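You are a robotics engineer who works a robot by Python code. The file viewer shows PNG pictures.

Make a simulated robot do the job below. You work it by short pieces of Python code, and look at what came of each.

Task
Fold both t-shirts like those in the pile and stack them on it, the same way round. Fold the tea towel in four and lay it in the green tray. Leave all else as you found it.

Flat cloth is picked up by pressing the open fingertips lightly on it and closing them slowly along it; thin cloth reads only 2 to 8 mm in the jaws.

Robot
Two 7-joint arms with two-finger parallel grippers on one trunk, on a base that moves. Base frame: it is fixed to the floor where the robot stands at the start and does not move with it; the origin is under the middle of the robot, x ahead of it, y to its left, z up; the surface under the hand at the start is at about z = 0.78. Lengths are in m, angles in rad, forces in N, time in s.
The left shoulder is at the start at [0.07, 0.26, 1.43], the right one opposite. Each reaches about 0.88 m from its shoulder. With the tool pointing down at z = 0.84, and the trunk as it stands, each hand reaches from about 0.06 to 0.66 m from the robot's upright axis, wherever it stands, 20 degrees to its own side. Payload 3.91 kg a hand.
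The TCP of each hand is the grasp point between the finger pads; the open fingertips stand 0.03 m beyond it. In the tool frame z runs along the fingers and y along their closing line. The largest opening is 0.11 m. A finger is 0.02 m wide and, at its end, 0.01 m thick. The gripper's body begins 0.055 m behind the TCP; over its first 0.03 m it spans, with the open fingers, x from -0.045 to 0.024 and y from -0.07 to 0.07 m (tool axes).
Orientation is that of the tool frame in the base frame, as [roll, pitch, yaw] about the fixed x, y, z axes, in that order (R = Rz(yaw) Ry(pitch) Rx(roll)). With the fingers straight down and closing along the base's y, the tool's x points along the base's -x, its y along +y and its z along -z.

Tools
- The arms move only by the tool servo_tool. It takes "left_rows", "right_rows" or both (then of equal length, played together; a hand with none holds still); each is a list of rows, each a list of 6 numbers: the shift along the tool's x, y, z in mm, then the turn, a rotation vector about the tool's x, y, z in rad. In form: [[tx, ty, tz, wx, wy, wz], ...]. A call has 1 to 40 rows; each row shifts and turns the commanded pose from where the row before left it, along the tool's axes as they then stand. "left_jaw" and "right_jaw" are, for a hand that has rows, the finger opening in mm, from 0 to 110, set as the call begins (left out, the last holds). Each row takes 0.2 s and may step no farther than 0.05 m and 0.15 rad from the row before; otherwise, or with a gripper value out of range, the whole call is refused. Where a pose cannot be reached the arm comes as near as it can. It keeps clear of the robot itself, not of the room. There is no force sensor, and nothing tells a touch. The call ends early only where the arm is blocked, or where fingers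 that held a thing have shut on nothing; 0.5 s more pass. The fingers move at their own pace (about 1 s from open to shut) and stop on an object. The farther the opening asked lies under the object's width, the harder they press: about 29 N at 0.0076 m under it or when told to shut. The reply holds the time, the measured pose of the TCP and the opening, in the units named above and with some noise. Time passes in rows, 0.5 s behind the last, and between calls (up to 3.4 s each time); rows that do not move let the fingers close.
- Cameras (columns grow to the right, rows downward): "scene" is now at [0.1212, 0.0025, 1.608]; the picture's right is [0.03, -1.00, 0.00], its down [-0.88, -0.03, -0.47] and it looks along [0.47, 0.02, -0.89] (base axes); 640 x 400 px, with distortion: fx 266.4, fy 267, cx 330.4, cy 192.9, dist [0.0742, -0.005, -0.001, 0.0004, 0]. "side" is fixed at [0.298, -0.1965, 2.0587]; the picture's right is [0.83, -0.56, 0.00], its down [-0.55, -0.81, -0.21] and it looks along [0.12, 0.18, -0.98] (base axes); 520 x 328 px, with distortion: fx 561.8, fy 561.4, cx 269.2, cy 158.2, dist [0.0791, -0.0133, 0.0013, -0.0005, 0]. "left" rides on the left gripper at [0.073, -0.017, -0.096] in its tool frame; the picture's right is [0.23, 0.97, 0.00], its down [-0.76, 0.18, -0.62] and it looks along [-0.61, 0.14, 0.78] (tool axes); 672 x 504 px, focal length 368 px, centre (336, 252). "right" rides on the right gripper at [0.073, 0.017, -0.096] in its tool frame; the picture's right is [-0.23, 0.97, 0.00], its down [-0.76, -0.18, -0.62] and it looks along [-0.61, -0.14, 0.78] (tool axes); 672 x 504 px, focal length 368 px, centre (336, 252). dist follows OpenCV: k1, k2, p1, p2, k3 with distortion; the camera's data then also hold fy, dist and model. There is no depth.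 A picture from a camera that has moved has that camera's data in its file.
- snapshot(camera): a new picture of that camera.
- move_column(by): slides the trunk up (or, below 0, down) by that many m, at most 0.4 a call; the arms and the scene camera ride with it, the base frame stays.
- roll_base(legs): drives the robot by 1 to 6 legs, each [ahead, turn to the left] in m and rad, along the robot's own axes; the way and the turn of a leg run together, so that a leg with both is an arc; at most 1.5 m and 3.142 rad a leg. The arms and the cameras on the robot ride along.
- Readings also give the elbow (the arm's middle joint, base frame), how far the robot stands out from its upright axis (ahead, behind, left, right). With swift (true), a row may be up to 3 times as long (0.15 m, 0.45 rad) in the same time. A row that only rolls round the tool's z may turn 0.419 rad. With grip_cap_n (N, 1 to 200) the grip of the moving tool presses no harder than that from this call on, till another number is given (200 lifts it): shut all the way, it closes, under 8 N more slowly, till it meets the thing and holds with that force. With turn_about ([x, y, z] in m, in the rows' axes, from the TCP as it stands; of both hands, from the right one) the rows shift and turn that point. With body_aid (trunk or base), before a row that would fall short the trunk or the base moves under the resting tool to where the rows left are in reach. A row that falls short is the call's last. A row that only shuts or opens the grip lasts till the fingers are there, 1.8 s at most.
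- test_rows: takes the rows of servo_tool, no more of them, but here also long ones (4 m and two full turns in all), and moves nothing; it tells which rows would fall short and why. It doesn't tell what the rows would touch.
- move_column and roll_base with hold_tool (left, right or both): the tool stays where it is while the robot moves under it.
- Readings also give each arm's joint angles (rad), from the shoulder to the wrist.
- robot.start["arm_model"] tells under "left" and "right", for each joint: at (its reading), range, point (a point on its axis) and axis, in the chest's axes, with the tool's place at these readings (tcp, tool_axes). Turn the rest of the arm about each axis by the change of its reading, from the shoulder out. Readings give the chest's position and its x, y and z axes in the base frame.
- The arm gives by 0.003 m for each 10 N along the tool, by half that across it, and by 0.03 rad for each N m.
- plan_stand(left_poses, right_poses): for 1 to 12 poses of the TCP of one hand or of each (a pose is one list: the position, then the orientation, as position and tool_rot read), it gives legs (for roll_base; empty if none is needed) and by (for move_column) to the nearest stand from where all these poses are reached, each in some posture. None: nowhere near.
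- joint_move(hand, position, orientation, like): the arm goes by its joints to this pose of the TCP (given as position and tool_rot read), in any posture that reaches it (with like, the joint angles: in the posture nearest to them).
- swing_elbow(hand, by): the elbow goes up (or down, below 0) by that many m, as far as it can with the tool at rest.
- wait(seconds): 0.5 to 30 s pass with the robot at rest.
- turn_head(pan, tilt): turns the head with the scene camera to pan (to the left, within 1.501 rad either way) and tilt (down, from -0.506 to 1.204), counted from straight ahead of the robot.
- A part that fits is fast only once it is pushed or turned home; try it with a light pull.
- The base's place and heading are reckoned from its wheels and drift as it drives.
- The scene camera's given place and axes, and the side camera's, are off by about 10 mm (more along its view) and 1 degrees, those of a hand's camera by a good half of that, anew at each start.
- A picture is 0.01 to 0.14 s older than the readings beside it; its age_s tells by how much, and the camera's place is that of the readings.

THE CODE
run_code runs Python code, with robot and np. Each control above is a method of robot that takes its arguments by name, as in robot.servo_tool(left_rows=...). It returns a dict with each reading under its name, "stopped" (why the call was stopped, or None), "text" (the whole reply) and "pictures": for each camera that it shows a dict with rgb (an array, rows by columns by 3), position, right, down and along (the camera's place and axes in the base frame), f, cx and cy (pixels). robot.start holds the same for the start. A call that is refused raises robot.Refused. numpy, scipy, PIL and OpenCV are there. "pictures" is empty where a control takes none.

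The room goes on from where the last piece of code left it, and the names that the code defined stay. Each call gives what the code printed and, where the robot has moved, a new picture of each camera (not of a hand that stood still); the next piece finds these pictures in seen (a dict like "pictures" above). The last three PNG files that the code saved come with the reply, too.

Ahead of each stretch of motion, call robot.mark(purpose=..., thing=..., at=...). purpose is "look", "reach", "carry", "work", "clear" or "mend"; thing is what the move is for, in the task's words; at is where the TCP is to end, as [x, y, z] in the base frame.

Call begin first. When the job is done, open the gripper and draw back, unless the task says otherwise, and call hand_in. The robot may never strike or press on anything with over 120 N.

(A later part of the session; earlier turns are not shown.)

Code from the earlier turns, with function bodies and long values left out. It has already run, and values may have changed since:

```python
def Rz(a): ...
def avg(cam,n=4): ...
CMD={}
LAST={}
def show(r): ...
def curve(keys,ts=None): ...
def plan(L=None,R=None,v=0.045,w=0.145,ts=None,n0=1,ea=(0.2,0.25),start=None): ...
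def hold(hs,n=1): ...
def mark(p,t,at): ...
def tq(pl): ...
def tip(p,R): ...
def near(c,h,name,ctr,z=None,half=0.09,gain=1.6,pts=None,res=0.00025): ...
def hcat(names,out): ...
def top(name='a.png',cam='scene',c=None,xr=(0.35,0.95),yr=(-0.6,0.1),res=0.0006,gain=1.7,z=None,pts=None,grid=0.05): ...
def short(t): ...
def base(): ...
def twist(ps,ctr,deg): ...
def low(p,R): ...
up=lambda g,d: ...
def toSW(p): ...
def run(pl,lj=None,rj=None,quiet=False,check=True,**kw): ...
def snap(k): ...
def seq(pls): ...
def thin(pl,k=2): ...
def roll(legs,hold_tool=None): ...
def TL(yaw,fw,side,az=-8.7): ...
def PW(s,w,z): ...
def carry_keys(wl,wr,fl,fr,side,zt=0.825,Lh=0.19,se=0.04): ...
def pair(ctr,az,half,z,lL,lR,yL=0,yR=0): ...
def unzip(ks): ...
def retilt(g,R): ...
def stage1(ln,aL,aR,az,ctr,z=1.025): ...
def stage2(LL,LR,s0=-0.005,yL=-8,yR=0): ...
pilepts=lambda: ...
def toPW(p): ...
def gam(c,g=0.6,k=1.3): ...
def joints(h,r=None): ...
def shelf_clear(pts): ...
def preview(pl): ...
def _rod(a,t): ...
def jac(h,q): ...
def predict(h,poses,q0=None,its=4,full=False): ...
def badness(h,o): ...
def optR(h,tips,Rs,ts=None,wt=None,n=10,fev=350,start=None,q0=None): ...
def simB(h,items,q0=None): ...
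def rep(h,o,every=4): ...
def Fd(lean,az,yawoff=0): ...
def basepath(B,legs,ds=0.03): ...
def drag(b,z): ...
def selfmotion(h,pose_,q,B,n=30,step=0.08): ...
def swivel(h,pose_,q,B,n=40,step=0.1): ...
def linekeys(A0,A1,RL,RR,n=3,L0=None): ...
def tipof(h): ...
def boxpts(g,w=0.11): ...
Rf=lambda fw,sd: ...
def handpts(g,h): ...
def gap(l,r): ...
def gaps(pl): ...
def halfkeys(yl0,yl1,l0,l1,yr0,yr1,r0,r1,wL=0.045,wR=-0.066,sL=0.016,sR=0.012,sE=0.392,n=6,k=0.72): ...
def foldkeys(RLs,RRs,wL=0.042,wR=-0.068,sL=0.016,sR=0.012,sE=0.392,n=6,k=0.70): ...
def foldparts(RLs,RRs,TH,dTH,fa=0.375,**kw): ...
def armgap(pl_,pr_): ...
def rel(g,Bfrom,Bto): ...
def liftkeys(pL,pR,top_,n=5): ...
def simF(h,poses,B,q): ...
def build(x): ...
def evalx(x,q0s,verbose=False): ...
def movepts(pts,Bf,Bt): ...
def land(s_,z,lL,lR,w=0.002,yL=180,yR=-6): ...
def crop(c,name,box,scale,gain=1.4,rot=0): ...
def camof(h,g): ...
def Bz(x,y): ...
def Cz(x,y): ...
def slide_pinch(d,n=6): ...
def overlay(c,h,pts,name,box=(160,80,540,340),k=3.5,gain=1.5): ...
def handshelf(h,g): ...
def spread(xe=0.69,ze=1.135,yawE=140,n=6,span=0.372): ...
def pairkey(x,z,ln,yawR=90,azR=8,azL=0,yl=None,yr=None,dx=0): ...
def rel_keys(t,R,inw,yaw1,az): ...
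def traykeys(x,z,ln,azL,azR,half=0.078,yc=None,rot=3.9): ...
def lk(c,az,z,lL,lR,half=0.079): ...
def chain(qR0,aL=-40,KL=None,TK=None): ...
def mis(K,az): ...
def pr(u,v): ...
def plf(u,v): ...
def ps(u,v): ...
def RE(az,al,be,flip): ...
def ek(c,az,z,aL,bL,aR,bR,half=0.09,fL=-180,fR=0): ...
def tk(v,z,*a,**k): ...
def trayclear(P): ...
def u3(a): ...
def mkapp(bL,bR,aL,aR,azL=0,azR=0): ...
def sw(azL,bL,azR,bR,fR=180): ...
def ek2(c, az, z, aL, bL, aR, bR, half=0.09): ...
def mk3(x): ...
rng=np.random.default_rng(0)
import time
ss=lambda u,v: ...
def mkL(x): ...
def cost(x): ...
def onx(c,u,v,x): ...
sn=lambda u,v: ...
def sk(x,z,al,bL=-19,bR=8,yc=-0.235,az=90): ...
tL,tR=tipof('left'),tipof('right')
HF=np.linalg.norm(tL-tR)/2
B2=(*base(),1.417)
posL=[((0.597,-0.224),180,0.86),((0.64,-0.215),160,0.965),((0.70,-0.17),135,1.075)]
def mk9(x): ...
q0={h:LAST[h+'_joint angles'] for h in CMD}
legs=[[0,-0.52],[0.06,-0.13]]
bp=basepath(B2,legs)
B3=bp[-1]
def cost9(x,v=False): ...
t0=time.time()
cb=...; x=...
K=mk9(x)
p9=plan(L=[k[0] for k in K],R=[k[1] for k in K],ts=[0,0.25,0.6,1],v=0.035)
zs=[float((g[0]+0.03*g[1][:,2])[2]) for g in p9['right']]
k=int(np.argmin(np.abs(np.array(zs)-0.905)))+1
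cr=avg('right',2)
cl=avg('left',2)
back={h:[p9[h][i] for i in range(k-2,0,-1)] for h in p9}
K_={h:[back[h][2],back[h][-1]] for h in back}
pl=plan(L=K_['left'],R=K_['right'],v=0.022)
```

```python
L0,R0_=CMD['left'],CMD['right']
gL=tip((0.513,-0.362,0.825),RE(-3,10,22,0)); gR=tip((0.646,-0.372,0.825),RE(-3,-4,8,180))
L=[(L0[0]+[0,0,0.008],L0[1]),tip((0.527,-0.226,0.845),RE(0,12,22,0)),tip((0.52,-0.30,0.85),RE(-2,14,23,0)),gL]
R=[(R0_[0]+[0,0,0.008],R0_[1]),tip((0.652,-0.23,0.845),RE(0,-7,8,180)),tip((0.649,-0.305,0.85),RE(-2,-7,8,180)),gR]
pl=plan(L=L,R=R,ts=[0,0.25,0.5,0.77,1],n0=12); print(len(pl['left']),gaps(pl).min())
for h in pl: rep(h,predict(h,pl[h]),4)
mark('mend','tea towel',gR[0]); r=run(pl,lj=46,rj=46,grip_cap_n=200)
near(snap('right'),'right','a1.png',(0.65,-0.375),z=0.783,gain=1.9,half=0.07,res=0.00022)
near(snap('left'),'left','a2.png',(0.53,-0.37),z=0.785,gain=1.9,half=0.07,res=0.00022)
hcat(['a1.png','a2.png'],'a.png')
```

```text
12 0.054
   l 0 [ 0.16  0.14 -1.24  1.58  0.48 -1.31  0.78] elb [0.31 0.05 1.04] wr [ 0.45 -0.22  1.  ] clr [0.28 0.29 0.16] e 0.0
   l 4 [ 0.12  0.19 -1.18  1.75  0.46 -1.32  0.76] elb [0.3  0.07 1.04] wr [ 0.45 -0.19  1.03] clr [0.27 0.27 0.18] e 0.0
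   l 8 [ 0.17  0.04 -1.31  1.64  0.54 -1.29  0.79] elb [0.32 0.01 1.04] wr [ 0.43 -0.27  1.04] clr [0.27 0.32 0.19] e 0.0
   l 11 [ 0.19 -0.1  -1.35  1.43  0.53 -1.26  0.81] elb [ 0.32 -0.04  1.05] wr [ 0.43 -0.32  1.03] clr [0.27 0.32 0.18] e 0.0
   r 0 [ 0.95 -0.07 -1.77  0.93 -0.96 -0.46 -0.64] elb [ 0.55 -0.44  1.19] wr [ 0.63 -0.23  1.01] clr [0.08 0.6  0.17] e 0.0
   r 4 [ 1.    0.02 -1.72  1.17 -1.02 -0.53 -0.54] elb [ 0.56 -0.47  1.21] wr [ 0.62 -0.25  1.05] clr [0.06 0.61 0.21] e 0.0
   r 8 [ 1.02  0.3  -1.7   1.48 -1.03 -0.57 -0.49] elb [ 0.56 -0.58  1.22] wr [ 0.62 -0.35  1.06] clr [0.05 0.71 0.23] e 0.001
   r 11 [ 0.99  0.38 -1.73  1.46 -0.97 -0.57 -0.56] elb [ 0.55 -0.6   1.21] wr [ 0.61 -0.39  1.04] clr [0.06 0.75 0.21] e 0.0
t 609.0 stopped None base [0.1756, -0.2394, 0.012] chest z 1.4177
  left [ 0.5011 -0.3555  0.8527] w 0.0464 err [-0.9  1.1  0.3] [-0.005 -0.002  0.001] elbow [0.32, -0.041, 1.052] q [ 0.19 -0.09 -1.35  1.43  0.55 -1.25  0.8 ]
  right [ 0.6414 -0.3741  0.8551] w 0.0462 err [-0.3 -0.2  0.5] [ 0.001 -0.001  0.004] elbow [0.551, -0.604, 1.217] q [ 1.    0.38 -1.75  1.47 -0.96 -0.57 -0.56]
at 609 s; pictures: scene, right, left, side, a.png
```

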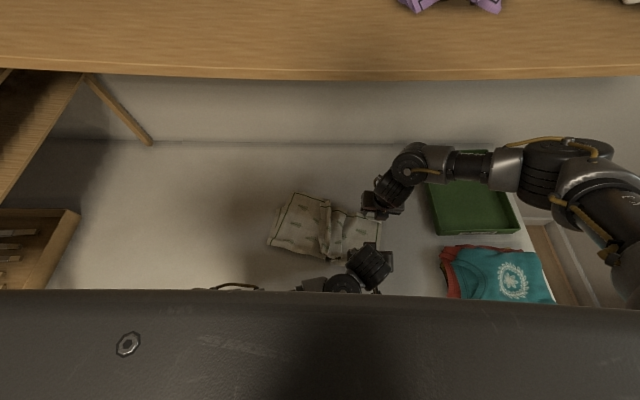

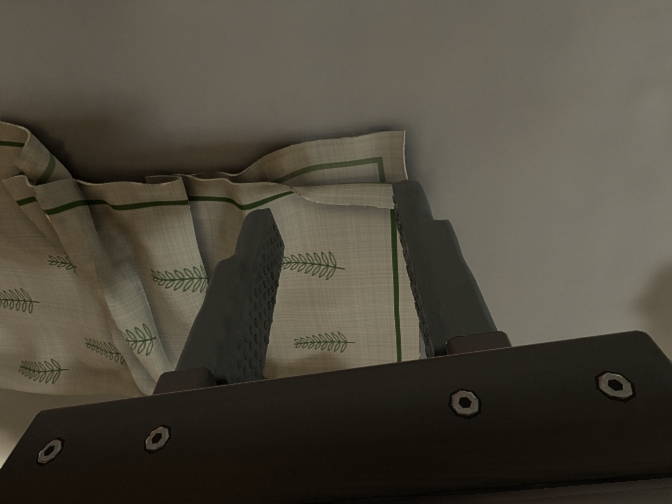

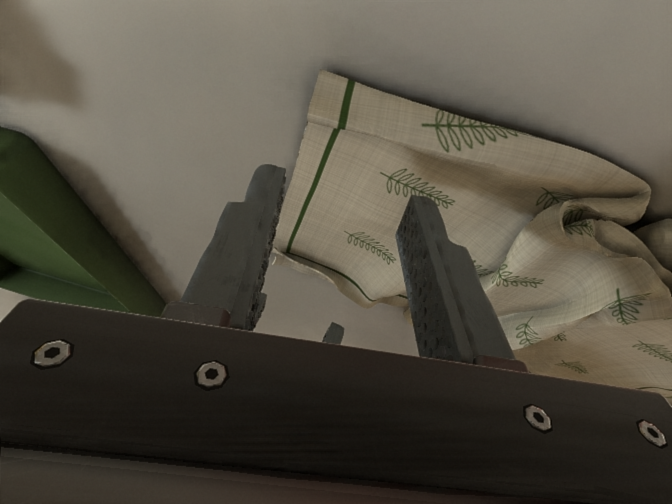

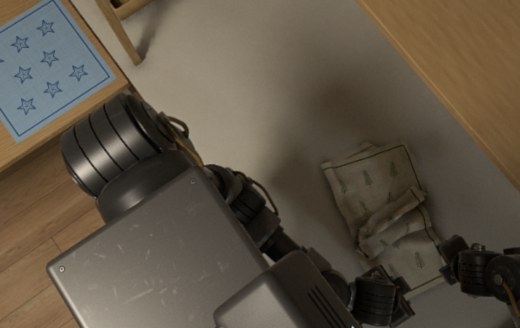

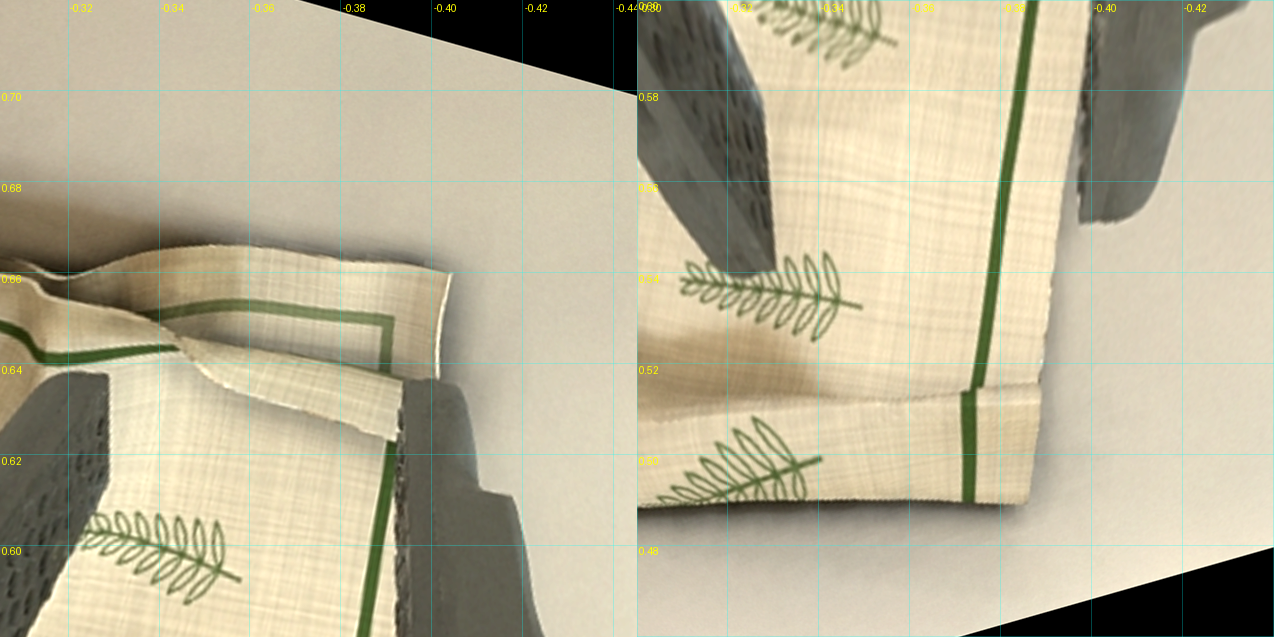

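```python
finL=low((0.5005,-0.368,0.7797),RE(-7,-0.8,19,0)); finR=low((0.620,-0.382,0.7795),RE(-7,-0.8,5,180))
print(finL[0]+0.03*finL[1][:,2],finR[0]+0.03*finR[1][:,2],gap(finL,finR))
pl=plan(L=[(finL[0]+[0,0,0.016],finL[1]),finL],R=[(finR[0]+[0,0,0.016],finR[1]),finR],ts=[0,0.55,1],n0=6); preview(pl)
mark('reach','tea towel',finR[0]); r=run(pl,lj=50,rj=50)
cr=snap('right'); cl=snap('left')
crop(cr,'a1.png',(160,60,520,380),1.8,gain=2.0); crop(cl,'a2.png',(160,60,520,380),1.8,gain=2.0); hcat(['a1.png','a2.png'],'a.png')
```

```text
[ 0.5099 -0.3692  0.783 ] [ 0.6299 -0.3832  0.7804] 0.05273425041160074
  left q [ 0.23 -0.22 -1.38  1.13  0.49 -1.27  0.78] elbow [ 0.33 -0.09  1.07] clear shelf/rack/table [0.265 0.324 0.156] q6 min -1.33
  right q [ 0.93  0.32 -1.77  1.31 -0.94 -0.54 -0.56] elbow [ 0.54 -0.58  1.19] clear shelf/rack/table [0.065 0.748 0.165] q6 min -0.57
Traceback (most recent call last):
  File "code311", line 4, in <module>
    mark('reach','tea towel',finR[0]); r=run(pl,lj=50,rj=50)
                                         ~~~^^^^^^^^^^^^^^^^
  File "code37", line 6, in run
    if not t.startswith('every'): raise RuntimeError('not run: '+t)
                                  ^^^^^^^^^^^^^^^^^^^^^^^^^^^^^^^^^
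RuntimeError: not run: left hand would fall short: row 3, 4, 5 (row 3: the arm would meet the robot's body; short by 0.005 m and 0.035 rad; the last pose is in reach with the trunk moved by -0.2 m; with body_aid the robot looks for a place from which the rows are in reach)
at 609 s; pictures: scene, side
```

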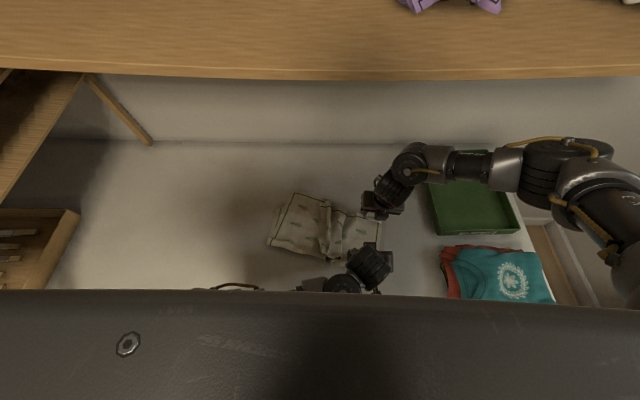

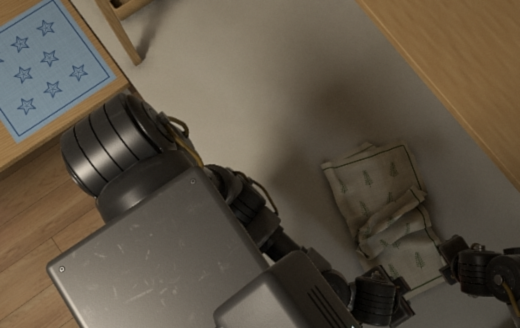

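```python
B2=(*base(),1.4175)
sv=swivel('left',CMD['left'],LAST['left_joint angles'],B2,n=12,step=-0.1)
for o in sv[::2]: print(np.round(o[0],2),np.round(o[1][3],3),np.round(shelf_clear(o[1]),2))
```

```text
[ 0.19 -0.1  -1.35  1.42  0.55 -1.25  0.8 ] [ 0.32  -0.043  1.052] [0.27 0.32 0.18]
[ 0.23 -0.08 -1.39  1.44  0.43 -1.28  0.95] [ 0.334 -0.034  1.054] [0.27 0.32 0.18]
[ 0.27 -0.06 -1.42  1.45  0.31 -1.29  1.1 ] [ 0.348 -0.027  1.057] [0.26 0.32 0.18]
[ 0.31 -0.05 -1.44  1.45  0.19 -1.3   1.25] [ 0.361 -0.022  1.06 ] [0.25 0.32 0.18]
[ 0.35 -0.04 -1.46  1.46  0.06 -1.31  1.4 ] [ 0.374 -0.019  1.064] [0.24 0.32 0.19]
[ 0.38 -0.03 -1.48  1.46 -0.07 -1.31  1.55] [ 0.386 -0.018  1.069] [0.24 0.32 0.19]
at 609 s; pictures: none, as the robot has not moved
```

```python
mark('reach','tea towel',finR[0])
r=robot.swing_elbow(hand='left',by=0.035); print(r['stopped']); show(r)
print(tq(pl)); preview(pl)
```

```text
None
t 610.4 stopped None base [0.1756, -0.2394, 0.012] chest z 1.417
  left [ 0.502  -0.3554  0.8521] w 0.0464 err [-0.   1.2 -0.3] [-0.003 -0.006  0.002] elbow [0.415, -0.018, 1.082] q [ 0.47 -0.03 -1.54  1.46 -0.32 -1.29  1.87]
  right [ 0.6418 -0.3742  0.8548] w 0.0462 err [ 0.1 -0.3  0.2] [ 0.001 -0.001  0.004] elbow [0.551, -0.604, 1.217] q [ 1.    0.38 -1.75  1.47 -0.96 -0.57 -0.56]
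left hand would fall short: row 3, 4, 5 (row 3: the arm would meet the robot's body; short by 0.005 m and 0.035 rad; the last pose is in reach with the trunk moved by -0.2 m; with body_aid the robot looks for a place from which the rows are in reach)
  left q [ 0.45 -0.18 -1.51  1.15 -0.41 -1.29  1.78] elbow [ 0.4  -0.07  1.09] clear shelf/rack/table [0.217 0.324 0.156] q6 min -1.34
  right q [ 0.94  0.32 -1.77  1.31 -0.94 -0.54 -0.55] elbow [ 0.54 -0.58  1.19] clear shelf/rack/table [0.065 0.749 0.165] q6 min -0.57
at 610 s; pictures: scene, side
```

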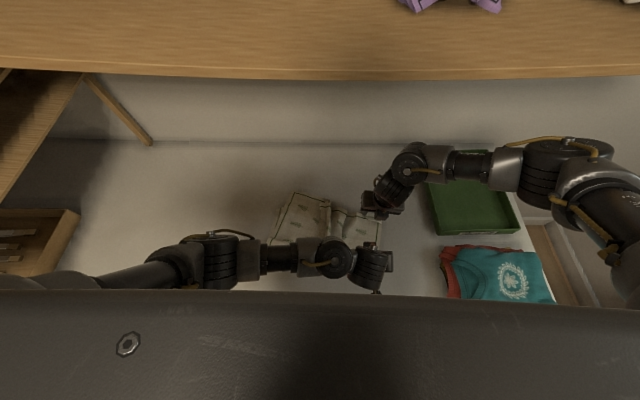

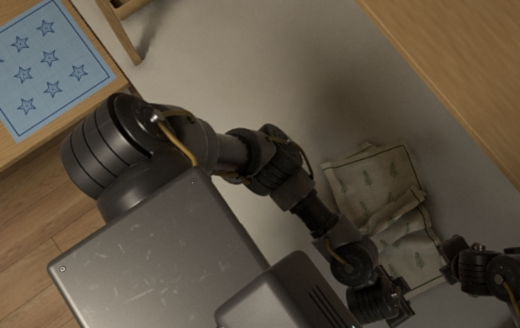

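```python
def mkd(bL=19,bR=5,xL=0.5005,xR=0.620,azL=-7,azR=-7):
    a=low((xL,-0.368,0.7797),RE(azL,-0.8,bL,0)); b=low((xR,-0.382,0.7795),RE(azR,-0.8,bR,180))
    return plan(L=[(a[0]+[0,0,0.016],a[1]),a],R=[(b[0]+[0,0,0.016],b[1]),b],ts=[0,0.55,1],n0=6)
for kw in [dict(),dict(bL=23,xL=0.501),dict(bR=0,xR=0.63),dict(xR=0.632),dict(bL=12),dict(azL=-20)]:
    p_=mkd(**kw); print(kw,round(gaps(p_).min(),3),tq(p_)[:110])
print(tq({'left':mkd()['left']})[:150])
```

```text
{} 0.052 left hand would fall short: row 3, 4, 5 (row 3: the arm would meet the robot's body; short by 0.005 m and 0.03
{'bL': 23, 'xL': 0.501} 0.058 left hand would fall short: row 4, 5 (row 4: the arm would meet the robot's body; short by 0.007 m and 0.017 r
{'bR': 0, 'xR': 0.63} 0.061 left hand would fall short: row 3, 4, 5 (row 3: the arm would meet the robot's body; short by 0.005 m and 0.03
{'xR': 0.632} 0.063 left hand would fall short: row 3, 4, 5 (row 3: the arm would meet the robot's body; short by 0.005 m and 0.03
{'bL': 12} 0.037 left hand would fall short: row 3, 4 (row 3: the arm would meet the robot's body; short by 0.01 m and 0.105 ra
{'azL': -20} 0.039 every row is in reach
left hand would fall short: row 3, 4, 5 (row 3: the arm would meet the robot's body; short by 0.005 m and 0.035 rad; the last pose is in reach with th
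at 610 s; pictures: scene, side
```

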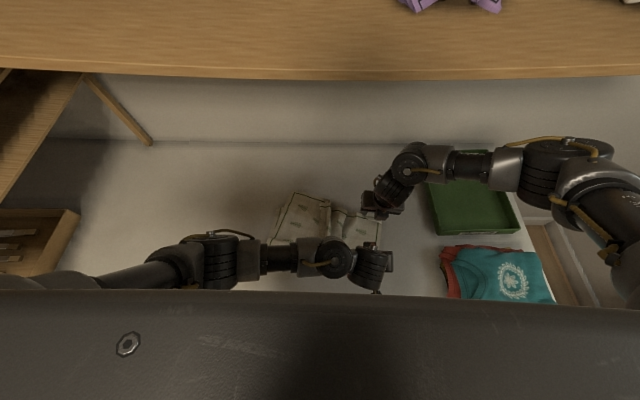

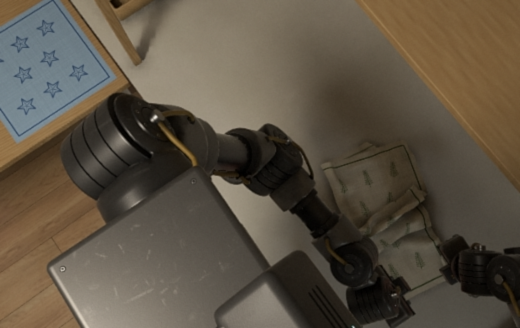

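```python
for kw in [dict(azL=-13,bL=22),dict(azL=-16,bL=22),dict(azL=-19,bL=22)]:
    p_=mkd(**kw); t=tq(p_); print(kw,round(gaps(p_).min(),3),t[:60])
    if t.startswith('every') and kw['azL']<=-16: break
if t.startswith('every'):
    mark('reach','tea towel',p_['right'][-1][0]); r=run(p_,lj=50,rj=50)
    cr=snap('right'); cl=snap('left')
    crop(cr,'a1.png',(160,60,520,380),1.8,gain=2.0); crop(cl,'a2.png',(160,60,520,380),1.8,gain=2.0); hcat(['a1.png','a2.png'],'a.png')
```

```text
{'azL': -13, 'bL': 22} 0.051 every row is in reach
{'azL': -16, 'bL': 22} 0.047 every row is in reach
t 612.0 stopped None base [0.1756, -0.2394, 0.012] chest z 1.4167
  left [ 0.4983 -0.3667  0.8125] w 0.0503 err [-0.2  1.2  1.2] [ 0.001 -0.005  0.003] elbow [0.422, -0.063, 1.094] q [ 0.51 -0.15 -1.63  1.21 -0.42 -1.23  1.77]
  right [ 0.6264 -0.3831  0.8119] w 0.0502 err [-0.8  0.2  1.6] [ 0.003 -0.004  0.002] elbow [0.541, -0.585, 1.193] q [ 0.94  0.32 -1.77  1.32 -0.94 -0.55 -0.55]
at 612 s; pictures: scene, right, left, side, a.png
```

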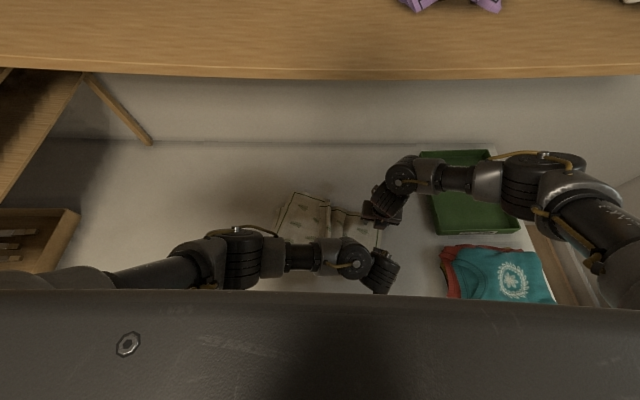

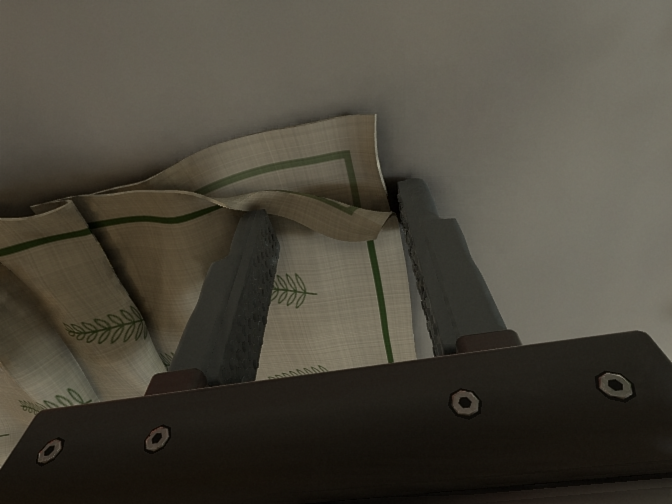

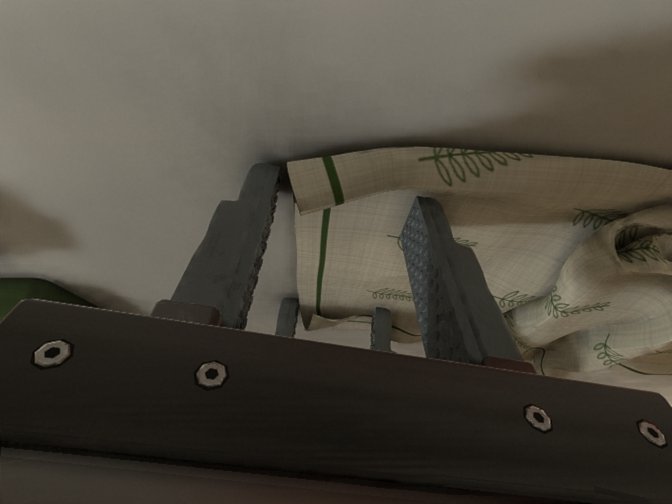

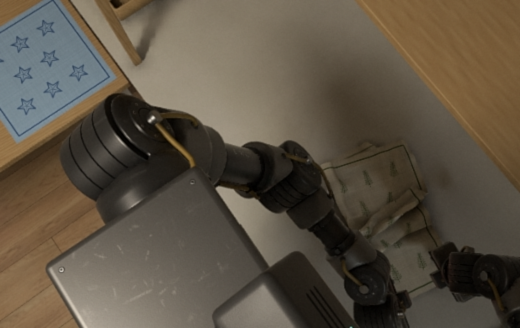

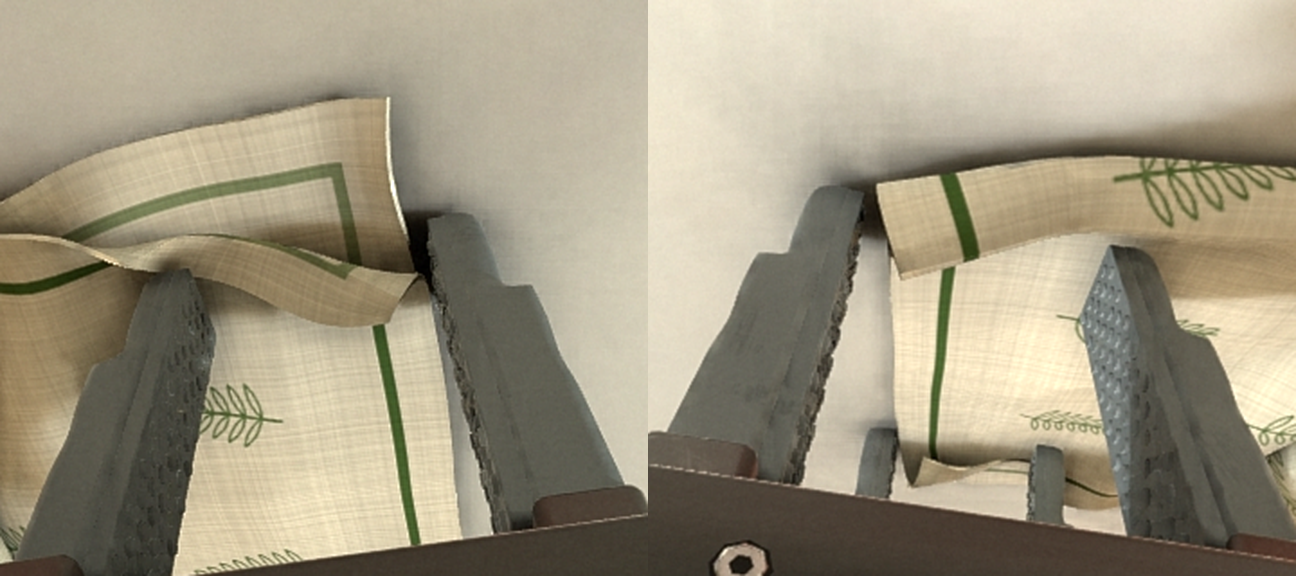

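```python
pl={h:[(CMD[h][0]+np.array([0,0,-0.0004]),CMD[h][1])]*15 for h in CMD}
mark('work','tea towel',pl['right'][-1][0])
r=run(pl,lj=0,rj=0,grip_cap_n=7.5,quiet=True); print(r['left_grip_width'],r['right_grip_width'])
cr0=snap('right')
r=run(hold(list(CMD),2),lj=0,rj=0,grip_cap_n=200)
cr=avg('right',2); cl=avg('left',2)
crop(cr0,'b.png',(220,70,440,300),3,gain=2.0)
crop(cr,'a1.png',(220,70,440,300),3,gain=2.0); crop(cl,'a2.png',(240,70,460,300),3,gain=2.0); hcat(['a1.png','a2.png'],'a.png')
```

```text
0.006 0.0133
t 619.3 stopped None base [0.1756, -0.2394, 0.012] chest z 1.4165
  left [ 0.499  -0.3668  0.8129] w 0.0041 err [0.5 1.1 2. ] [-0.004 -0.008  0.005] elbow [0.422, -0.062, 1.094] q [ 0.51 -0.15 -1.63  1.21 -0.41 -1.23  1.77]
  right [ 0.6256 -0.3819  0.8128] w 0.0087 err [-1.6  1.4  2.9] [-0.002  0.001  0.004] elbow [0.541, -0.584, 1.193] q [ 0.94  0.32 -1.77  1.32 -0.95 -0.55 -0.55]
at 619 s; pictures: scene, right, left, side, b.png, a.png
```

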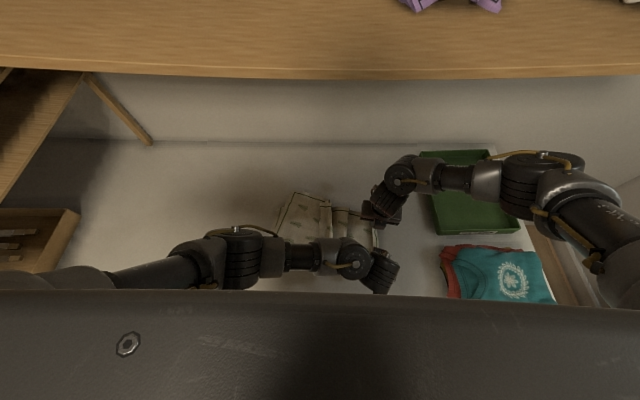

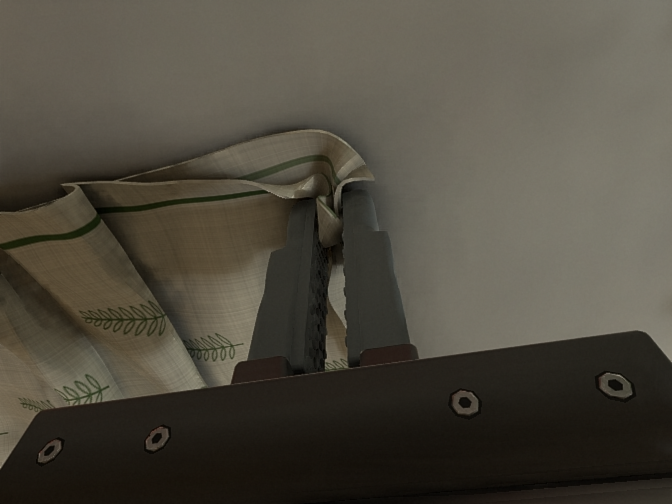

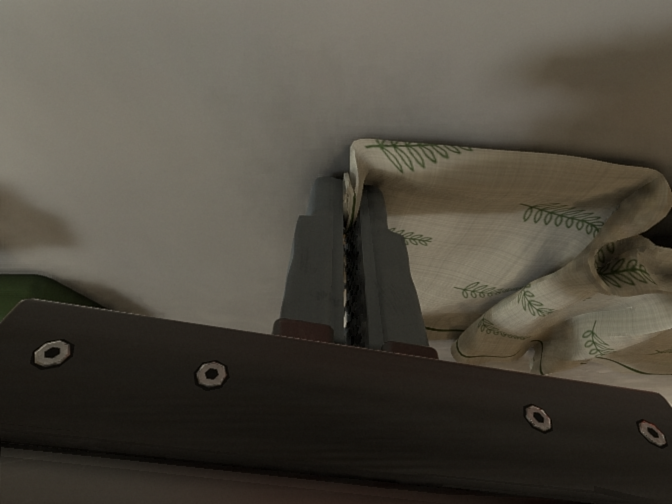

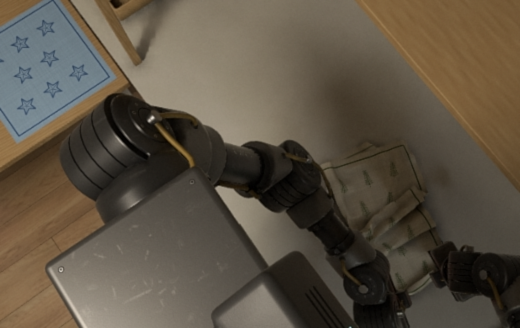

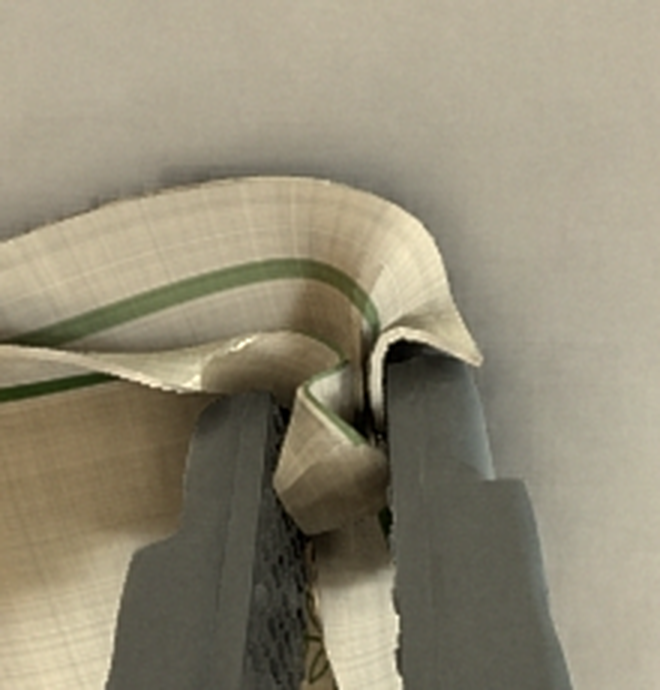

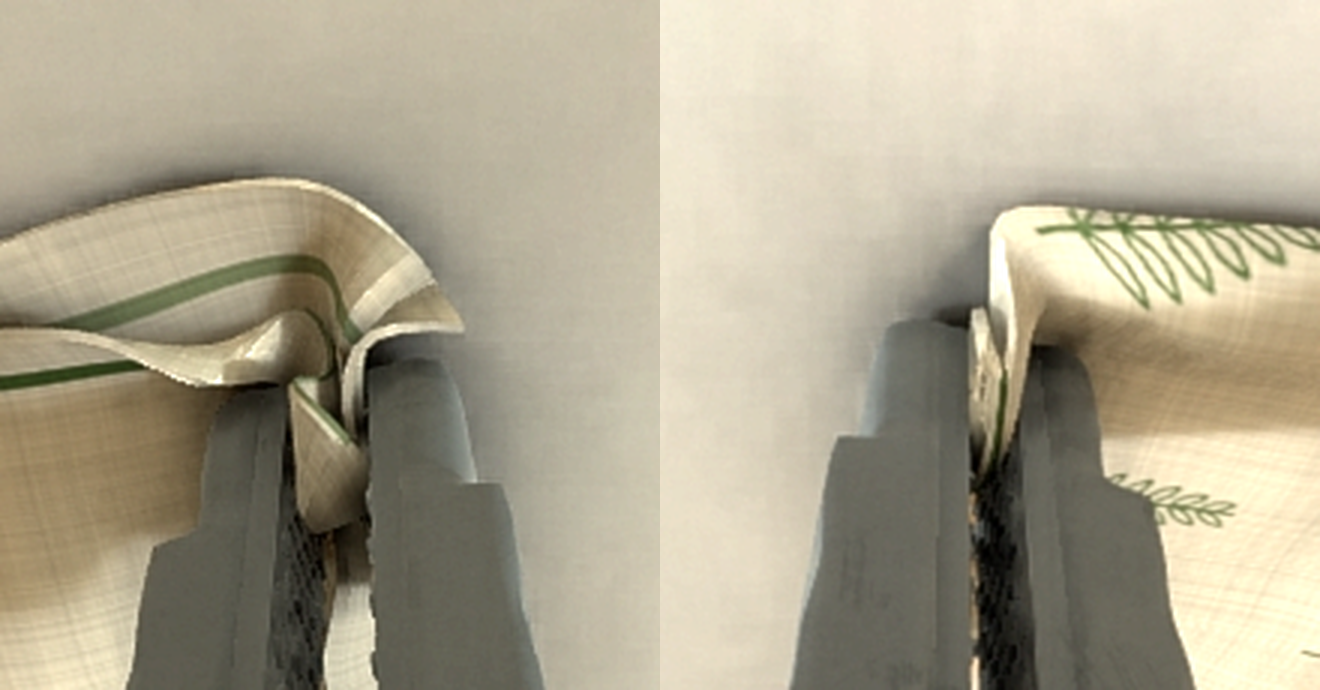

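```python
tL,tR=tipof('left'),tipof('right'); HF=np.linalg.norm((tL-tR)[:2])/2; AZ=np.degrees(np.arctan2(*(tL-tR)[[1,0]])); print(tL,tR,HF,AZ)
gL=tip(tL+[0,0.004,0.04],RE(-14,8,24,0)); gR=tip(tR+[0,0.004,0.042],RE(-7,-6,5,180))
pl=plan(L=[gL],R=[gR],n0=4); print(gaps(pl))
mark('work','tea towel',gR[0]); r=run(pl)
cr=avg('right',2); cl=avg('left',2)
crop(cr,'a1.png',(130,30,460,330),2,gain=2.0); crop(cl,'a2.png',(230,30,560,330),2,gain=2.0); hcat(['a1.png','a2.png'],'a.png')
```

```text
[ 0.5094 -0.3706  0.783 ] [ 0.6299 -0.3832  0.78  ] 0.060573546987600785 174.02050892925868
[0.049 0.052 0.054 0.055]
t 620.8 stopped None base [0.1756, -0.2394, 0.012] chest z 1.4165
  left [ 0.4989 -0.3586  0.8506] w 0.0039 err [0.4 1.4 0.4] [ 0.001 -0.001  0.001] elbow [0.427, -0.017, 1.088] q [ 0.51 -0.03 -1.58  1.46 -0.39 -1.23  1.8 ]
  right [ 0.6255 -0.382   0.8516] w 0.0043 err [-1.4  0.  -0.1] [-0.005  0.002  0.004] elbow [0.542, -0.617, 1.211] q [ 0.97  0.41 -1.72  1.5  -0.97 -0.54 -0.5 ]
at 621 s; pictures: scene, right, left, side, a.png
```

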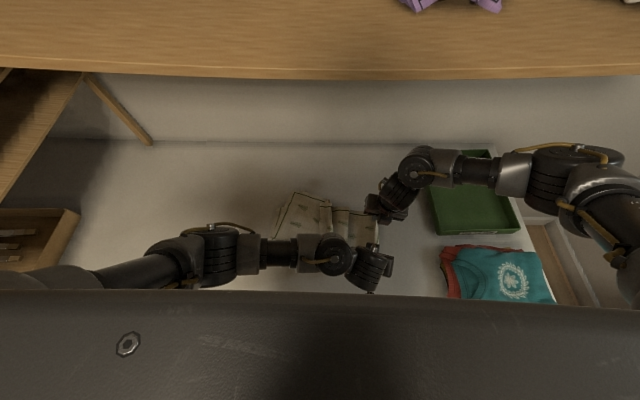

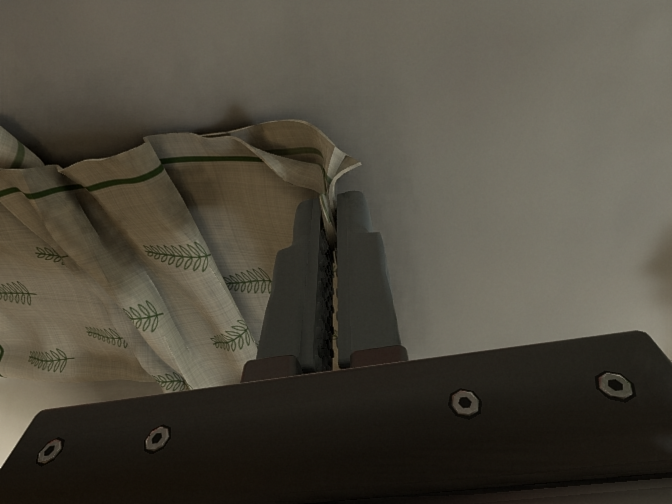

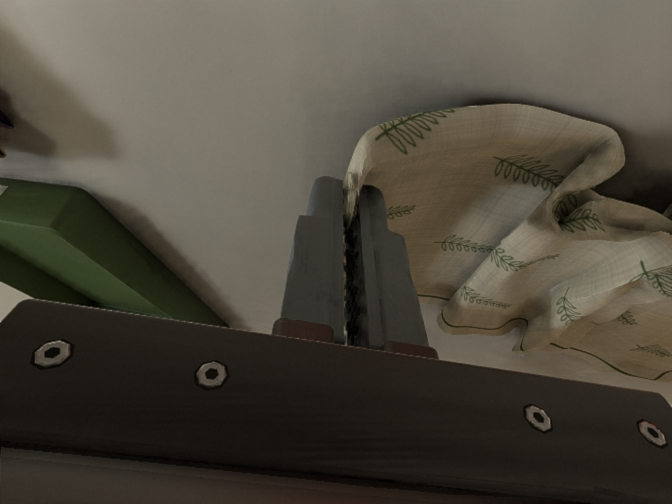

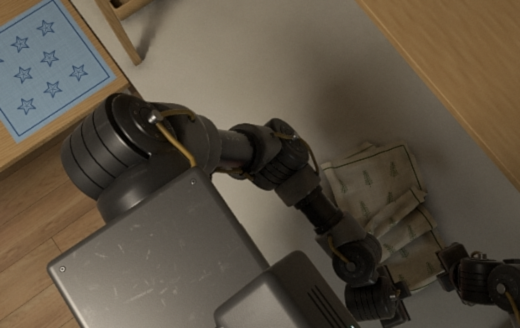

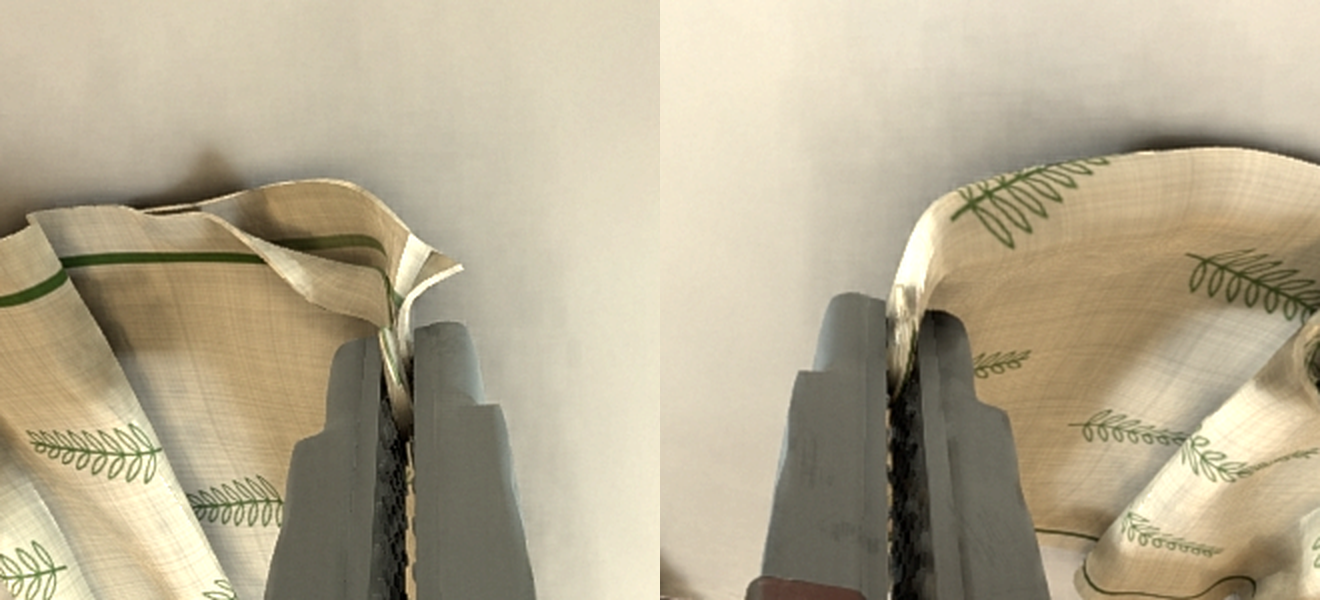

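```python
B2=(*base(),1.417); q0={h:LAST[h+'_joint angles'] for h in CMD}
posF=[((0.59,-0.335),173,0.94),((0.61,-0.29),172,1.075),((0.60,-0.34),174,1.035),((0.59,-0.385),175,0.975)]
tsF=[0,0.3,0.64,0.82,1]
def mkF(x): return [ek(*posF[i],*x[4*i:4*i+4],half=HF) for i in range(4)]
def armcost(h,o,clr=0.06):
    q=np.array([a[0] for a in o]); cl_=np.min([shelf_clear(a[1]) for a in o],0)
    return max(0,clr-cl_[0])*200+sum(a[2] for a in o)*50+max(0,-1.38-q[:,5].min())*30+max(0,np.abs(q[:,4]).max()-1.3)*20+max(0,-0.1-q[:,1].min())*30+max(0,q[:,3].max()-2.4)*30+np.abs(np.diff(q,axis=0)).sum()*0.25
def costF(x):
    K=mkF(x); c=0
    ps_={h:curve([CMD[h]]+[k[i] for k in K],tsF)(np.linspace(0,1,13)[1:]) for i,h in enumerate(('left','right'))}
    for h in ps_: c+=armcost(h,simF(h,ps_[h],B2,q0[h]))+max(0,0.05-handshelf(h,K[1][h=='right']))*200
    c+=max(0,0.045-min(gap(a,b) for a,b in zip(ps_['left'][::2],ps_['right'][::2])))*200
    c+=sum(((x[4*i+1]+30)/12)**2*w+((x[4*i+3]+5)/12)**2*w for i,w in enumerate((0.3,0.4,0.4,0.5)))
    return c
x=np.array([-30,-28,25,-5, -52,-32,55,-5, -48,-30,48,-5, -40,-28,35,-5.]); cb=costF(x); t0=time.time()
while time.time()-t0<50:
    y=x+rng.normal(0,3,16)*(rng.random(16)<0.3); c=costF(y)
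    if c<cb: x,cb=y,c
print(np.round(x),cb); XF=x.copy()
K=mkF(x); pF=plan(L=[k[0] for k in K],R=[k[1] for k in K],ts=tsF,v=0.033)
print(len(pF['left']),gaps(pF).min(),[round(min(handshelf(h,g) for g in pF[h]),3) for h in pF])
for h in pF: rep(h,predict(h,pF[h]),3)
print(tq(pF))
```

```text
[-46. -28.  31. -12. -58. -34.  73.  -8. -53. -30.  57.  -9. -48. -27.  49.  -8.] 2.0813455486047254
22 0.056 [np.float64(0.138), np.float64(0.089)]
   l 0 [ 0.51 -0.02 -1.58  1.47 -0.38 -1.23  1.8 ] elb [ 0.43 -0.01  1.09] wr [ 0.43 -0.31  1.02] clr [0.2  0.32 0.19] e 0.0
   l 3 [ 0.55  0.13 -1.6   1.68 -0.26 -1.11  1.85] elb [0.44 0.04 1.09] wr [ 0.44 -0.26  1.05] clr [0.19 0.31 0.21] e 0.0
   l 6 [ 0.55  0.35 -1.61  1.92  0.04 -0.83  1.84] elb [0.43 0.13 1.1 ] wr [ 0.44 -0.18  1.07] clr [0.19 0.22 0.23] e 0.0
   l 9 [ 0.6   0.48 -1.55  2.15  0.03 -0.85  1.93] elb [0.44 0.17 1.13] wr [ 0.45 -0.14  1.13] clr [0.17 0.18 0.29] e 0.0
   l 12 [ 0.63  0.55 -1.5   2.29  0.05 -0.84  1.97] elb [0.44 0.2  1.14] wr [ 0.45 -0.11  1.17] clr [0.16 0.15 0.3 ] e 0.001
   l 15 [ 0.6   0.39 -1.53  2.16  0.04 -0.91  1.94] elb [0.45 0.14 1.12] wr [ 0.44 -0.17  1.15] clr [0.18 0.21 0.28] e 0.002
   l 18 [ 0.58  0.28 -1.57  2.    0.04 -0.93  1.91] elb [0.45 0.1  1.1 ] wr [ 0.44 -0.21  1.12] clr [0.18 0.25 0.26] e 0.0
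   l 21 [ 0.57  0.24 -1.58  1.93  0.04 -0.92  1.9 ] elb [0.44 0.08 1.1 ] wr [ 0.44 -0.23  1.11] clr [0.19 0.27 0.26] e 0.0
   r 0 [ 0.97  0.42 -1.71  1.51 -0.96 -0.54 -0.51] elb [ 0.54 -0.62  1.21] wr [ 0.61 -0.4   1.04] clr [0.07 0.77 0.21] e 0.0
   r 3 [ 0.99  0.53 -1.66  1.67 -0.87 -0.54 -0.52] elb [ 0.53 -0.66  1.22] wr [ 0.6  -0.42  1.08] clr [0.07 0.78 0.24] e 0.0
   r 6 [ 0.98  0.67 -1.58  1.86 -0.68 -0.49 -0.59] elb [ 0.51 -0.71  1.24] wr [ 0.59 -0.45  1.12] clr [0.07 0.81 0.29] e 0.0
   r 9 [ 0.93  0.79 -1.46  1.94 -0.46 -0.23 -0.66] elb [ 0.48 -0.74  1.25] wr [ 0.6  -0.48  1.15] clr [0.06 0.84 0.32] e 0.0
   r 12 [ 0.81  0.83 -1.37  1.89 -0.21  0.1  -0.71] elb [ 0.45 -0.75  1.23] wr [ 0.61 -0.5   1.14] clr [0.09 0.84 0.31] e 0.0
   r 15 [ 0.9   0.89 -1.43  1.92 -0.39 -0.01 -0.71] elb [ 0.46 -0.77  1.26] wr [ 0.61 -0.52  1.15] clr [0.06 0.84 0.32] e 0.0
   r 18 [ 0.9   0.91 -1.47  1.86 -0.45 -0.   -0.77] elb [ 0.45 -0.77  1.26] wr [ 0.61 -0.55  1.13] clr [0.07 0.84 0.3 ] e 0.0
   r 21 [ 0.9   0.91 -1.49  1.82 -0.46  0.   -0.81] elb [ 0.45 -0.77  1.26] wr [ 0.61 -0.55  1.12] clr [0.08 0.84 0.28] e 0.0
every row is in reach
at 621 s; pictures: scene, side
```

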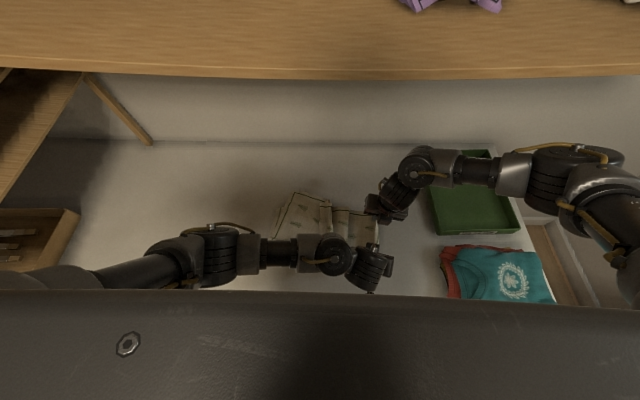

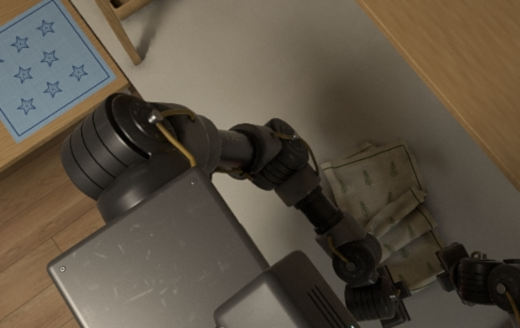

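```python
def mkF(x):
    pos_=[((0.60,-0.335),x[16],0.94),((0.635,-0.285),x[17],1.09),((0.62,-0.335),x[18],1.04),((0.605,-0.385),174,0.975)]
    return [ek(*pos_[i],*x[4*i:4*i+4],half=HF) for i in range(4)]
_c=costF
def costG(x):
    return _c(x)+sum(((x[4*i]-x[4*i+2])/35)**2*w for i,w in enumerate((0.3,0.4,0.4,0.9)))+sum(((x[16+i]-174)/30)**2*w for i,w in enumerate((0.4,0.3,0.5)))
x=np.array([-22,-30,15,-5, 10,-45,55,-5, -15,-38,35,-5, -30,-28,12,-5., 165,142,158]); cb=costG(x); t0=time.time()
while time.time()-t0<70:
    y=x+rng.normal(0,3,19)*(rng.random(19)<0.28); c=costG(y)
    if c<cb: x,cb=y,c
print(np.round(x),cb); XF=x.copy()
K=mkF(x); pF=plan(L=[k[0] for k in K],R=[k[1] for k in K],ts=tsF,v=0.033)
print(len(pF['left']),gaps(pF).min(),[round(min(handshelf(h,g) for g in pF[h]),3) for h in pF])
for h in pF: rep(h,predict(h,pF[h]),3)
print(tq(pF))
```

```text
[-22. -32.  33. -17.  -3. -56.  61.  -6. -21. -41.  50.  -8. -23. -28.  35. -18. 167. 140. 149.] 13.086082252383715
26 0.044 [np.float64(0.124), np.float64(0.078)]
   l 0 [ 0.51 -0.03 -1.58  1.46 -0.39 -1.23  1.8 ] elb [ 0.43 -0.02  1.09] wr [ 0.43 -0.32  1.02] clr [0.2  0.32 0.19] e 0.0
   l 3 [ 0.53  0.04 -1.56  1.59 -0.38 -1.25  1.82] elb [0.43 0.01 1.09] wr [ 0.43 -0.3   1.05] clr [0.2  0.32 0.21] e 0.0
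   l 6 [ 0.56  0.16 -1.52  1.82 -0.37 -1.26  1.85] elb [0.44 0.06 1.1 ] wr [ 0.44 -0.25  1.09] clr [0.19 0.3  0.25] e 0.001
   l 9 [ 0.64  0.27 -1.5   2.05 -0.38 -1.29  1.82] elb [0.46 0.1  1.12] wr [ 0.44 -0.21  1.14] clr [0.16 0.25 0.28] e 0.0
   l 12 [ 0.56  0.31 -1.08  2.27 -1.06 -1.31  1.94] elb [0.45 0.11 1.11] wr [ 0.45 -0.15  1.2 ] clr [0.09 0.24 0.27] e 0.002
   l 15 [ 0.49  0.34 -0.92  2.35 -1.06 -1.23  1.68] elb [0.43 0.13 1.1 ] wr [ 0.46 -0.12  1.22] clr [0.08 0.22 0.26] e 0.0
   l 18 [ 0.62  0.23 -1.09  2.16 -1.18 -1.14  2.17] elb [0.47 0.09 1.12] wr [ 0.47 -0.18  1.2 ] clr [0.07 0.27 0.28] e 0.0
   l 21 [ 0.55  0.03 -1.14  1.94 -1.27 -1.32  2.45] elb [0.45 0.01 1.1 ] wr [ 0.46 -0.25  1.17] clr [0.1  0.32 0.26] e 0.0
   l 24 [ 0.54 -0.05 -1.2   1.82 -1.16 -1.38  2.48] elb [ 0.45 -0.02  1.1 ] wr [ 0.45 -0.29  1.15] clr [0.12 0.32 0.26] e 0.001
   l 25 [ 0.54 -0.05 -1.2   1.81 -1.15 -1.38  2.48] elb [ 0.45 -0.02  1.1 ] wr [ 0.45 -0.29  1.15] clr [0.12 0.32 0.26] e 0.0
   r 0 [ 0.97  0.42 -1.71  1.51 -0.96 -0.54 -0.51] elb [ 0.54 -0.62  1.21] wr [ 0.61 -0.4   1.04] clr [0.07 0.76 0.21] e 0.0
   r 3 [ 0.97  0.5  -1.68  1.63 -0.87 -0.58 -0.5 ] elb [ 0.53 -0.65  1.22] wr [ 0.6  -0.41  1.06] clr [0.07 0.78 0.23] e 0.001
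   r 6 [ 0.95  0.64 -1.61  1.83 -0.66 -0.64 -0.54] elb [ 0.51 -0.69  1.23] wr [ 0.58 -0.43  1.1 ] clr [0.08 0.8  0.26] e 0.0
   r 9 [ 0.91  0.75 -1.54  2.   -0.46 -0.66 -0.55] elb [ 0.49 -0.73  1.23] wr [ 0.57 -0.45  1.14] clr [0.08 0.81 0.3 ] e 0.0
   r 12 [ 0.91  0.81 -1.45  2.15 -0.35 -0.71 -0.43] elb [ 0.48 -0.75  1.25] wr [ 0.56 -0.46  1.19] clr [0.06 0.82 0.35] e 0.0
   r 15 [ 0.83  0.84 -1.4   2.21 -0.16 -0.72 -0.46] elb [ 0.46 -0.75  1.23] wr [ 0.54 -0.46  1.2 ] clr [0.08 0.82 0.36] e 0.0
   r 18 [ 0.9   0.9  -1.45  2.13 -0.35 -0.58 -0.42] elb [ 0.45 -0.77  1.26] wr [ 0.56 -0.49  1.18] clr [0.06 0.84 0.35] e 0.0
   r 21 [ 0.95  0.88 -1.51  2.03 -0.47 -0.49 -0.6 ] elb [ 0.46 -0.77  1.26] wr [ 0.58 -0.5   1.16] clr [0.06 0.84 0.32] e 0.0
   r 24 [ 0.96  0.86 -1.54  1.98 -0.52 -0.46 -0.7 ] elb [ 0.47 -0.76  1.26] wr [ 0.58 -0.5   1.15] clr [0.06 0.84 0.31] e 0.0
   r 25 [ 0.96  0.86 -1.54  1.97 -0.52 -0.46 -0.7 ] elb [ 0.47 -0.76  1.26] wr [ 0.58 -0.5   1.15] clr [0.06 0.84 0.31] e 0.0
every row is in reach
at 621 s; pictures: scene, side
```

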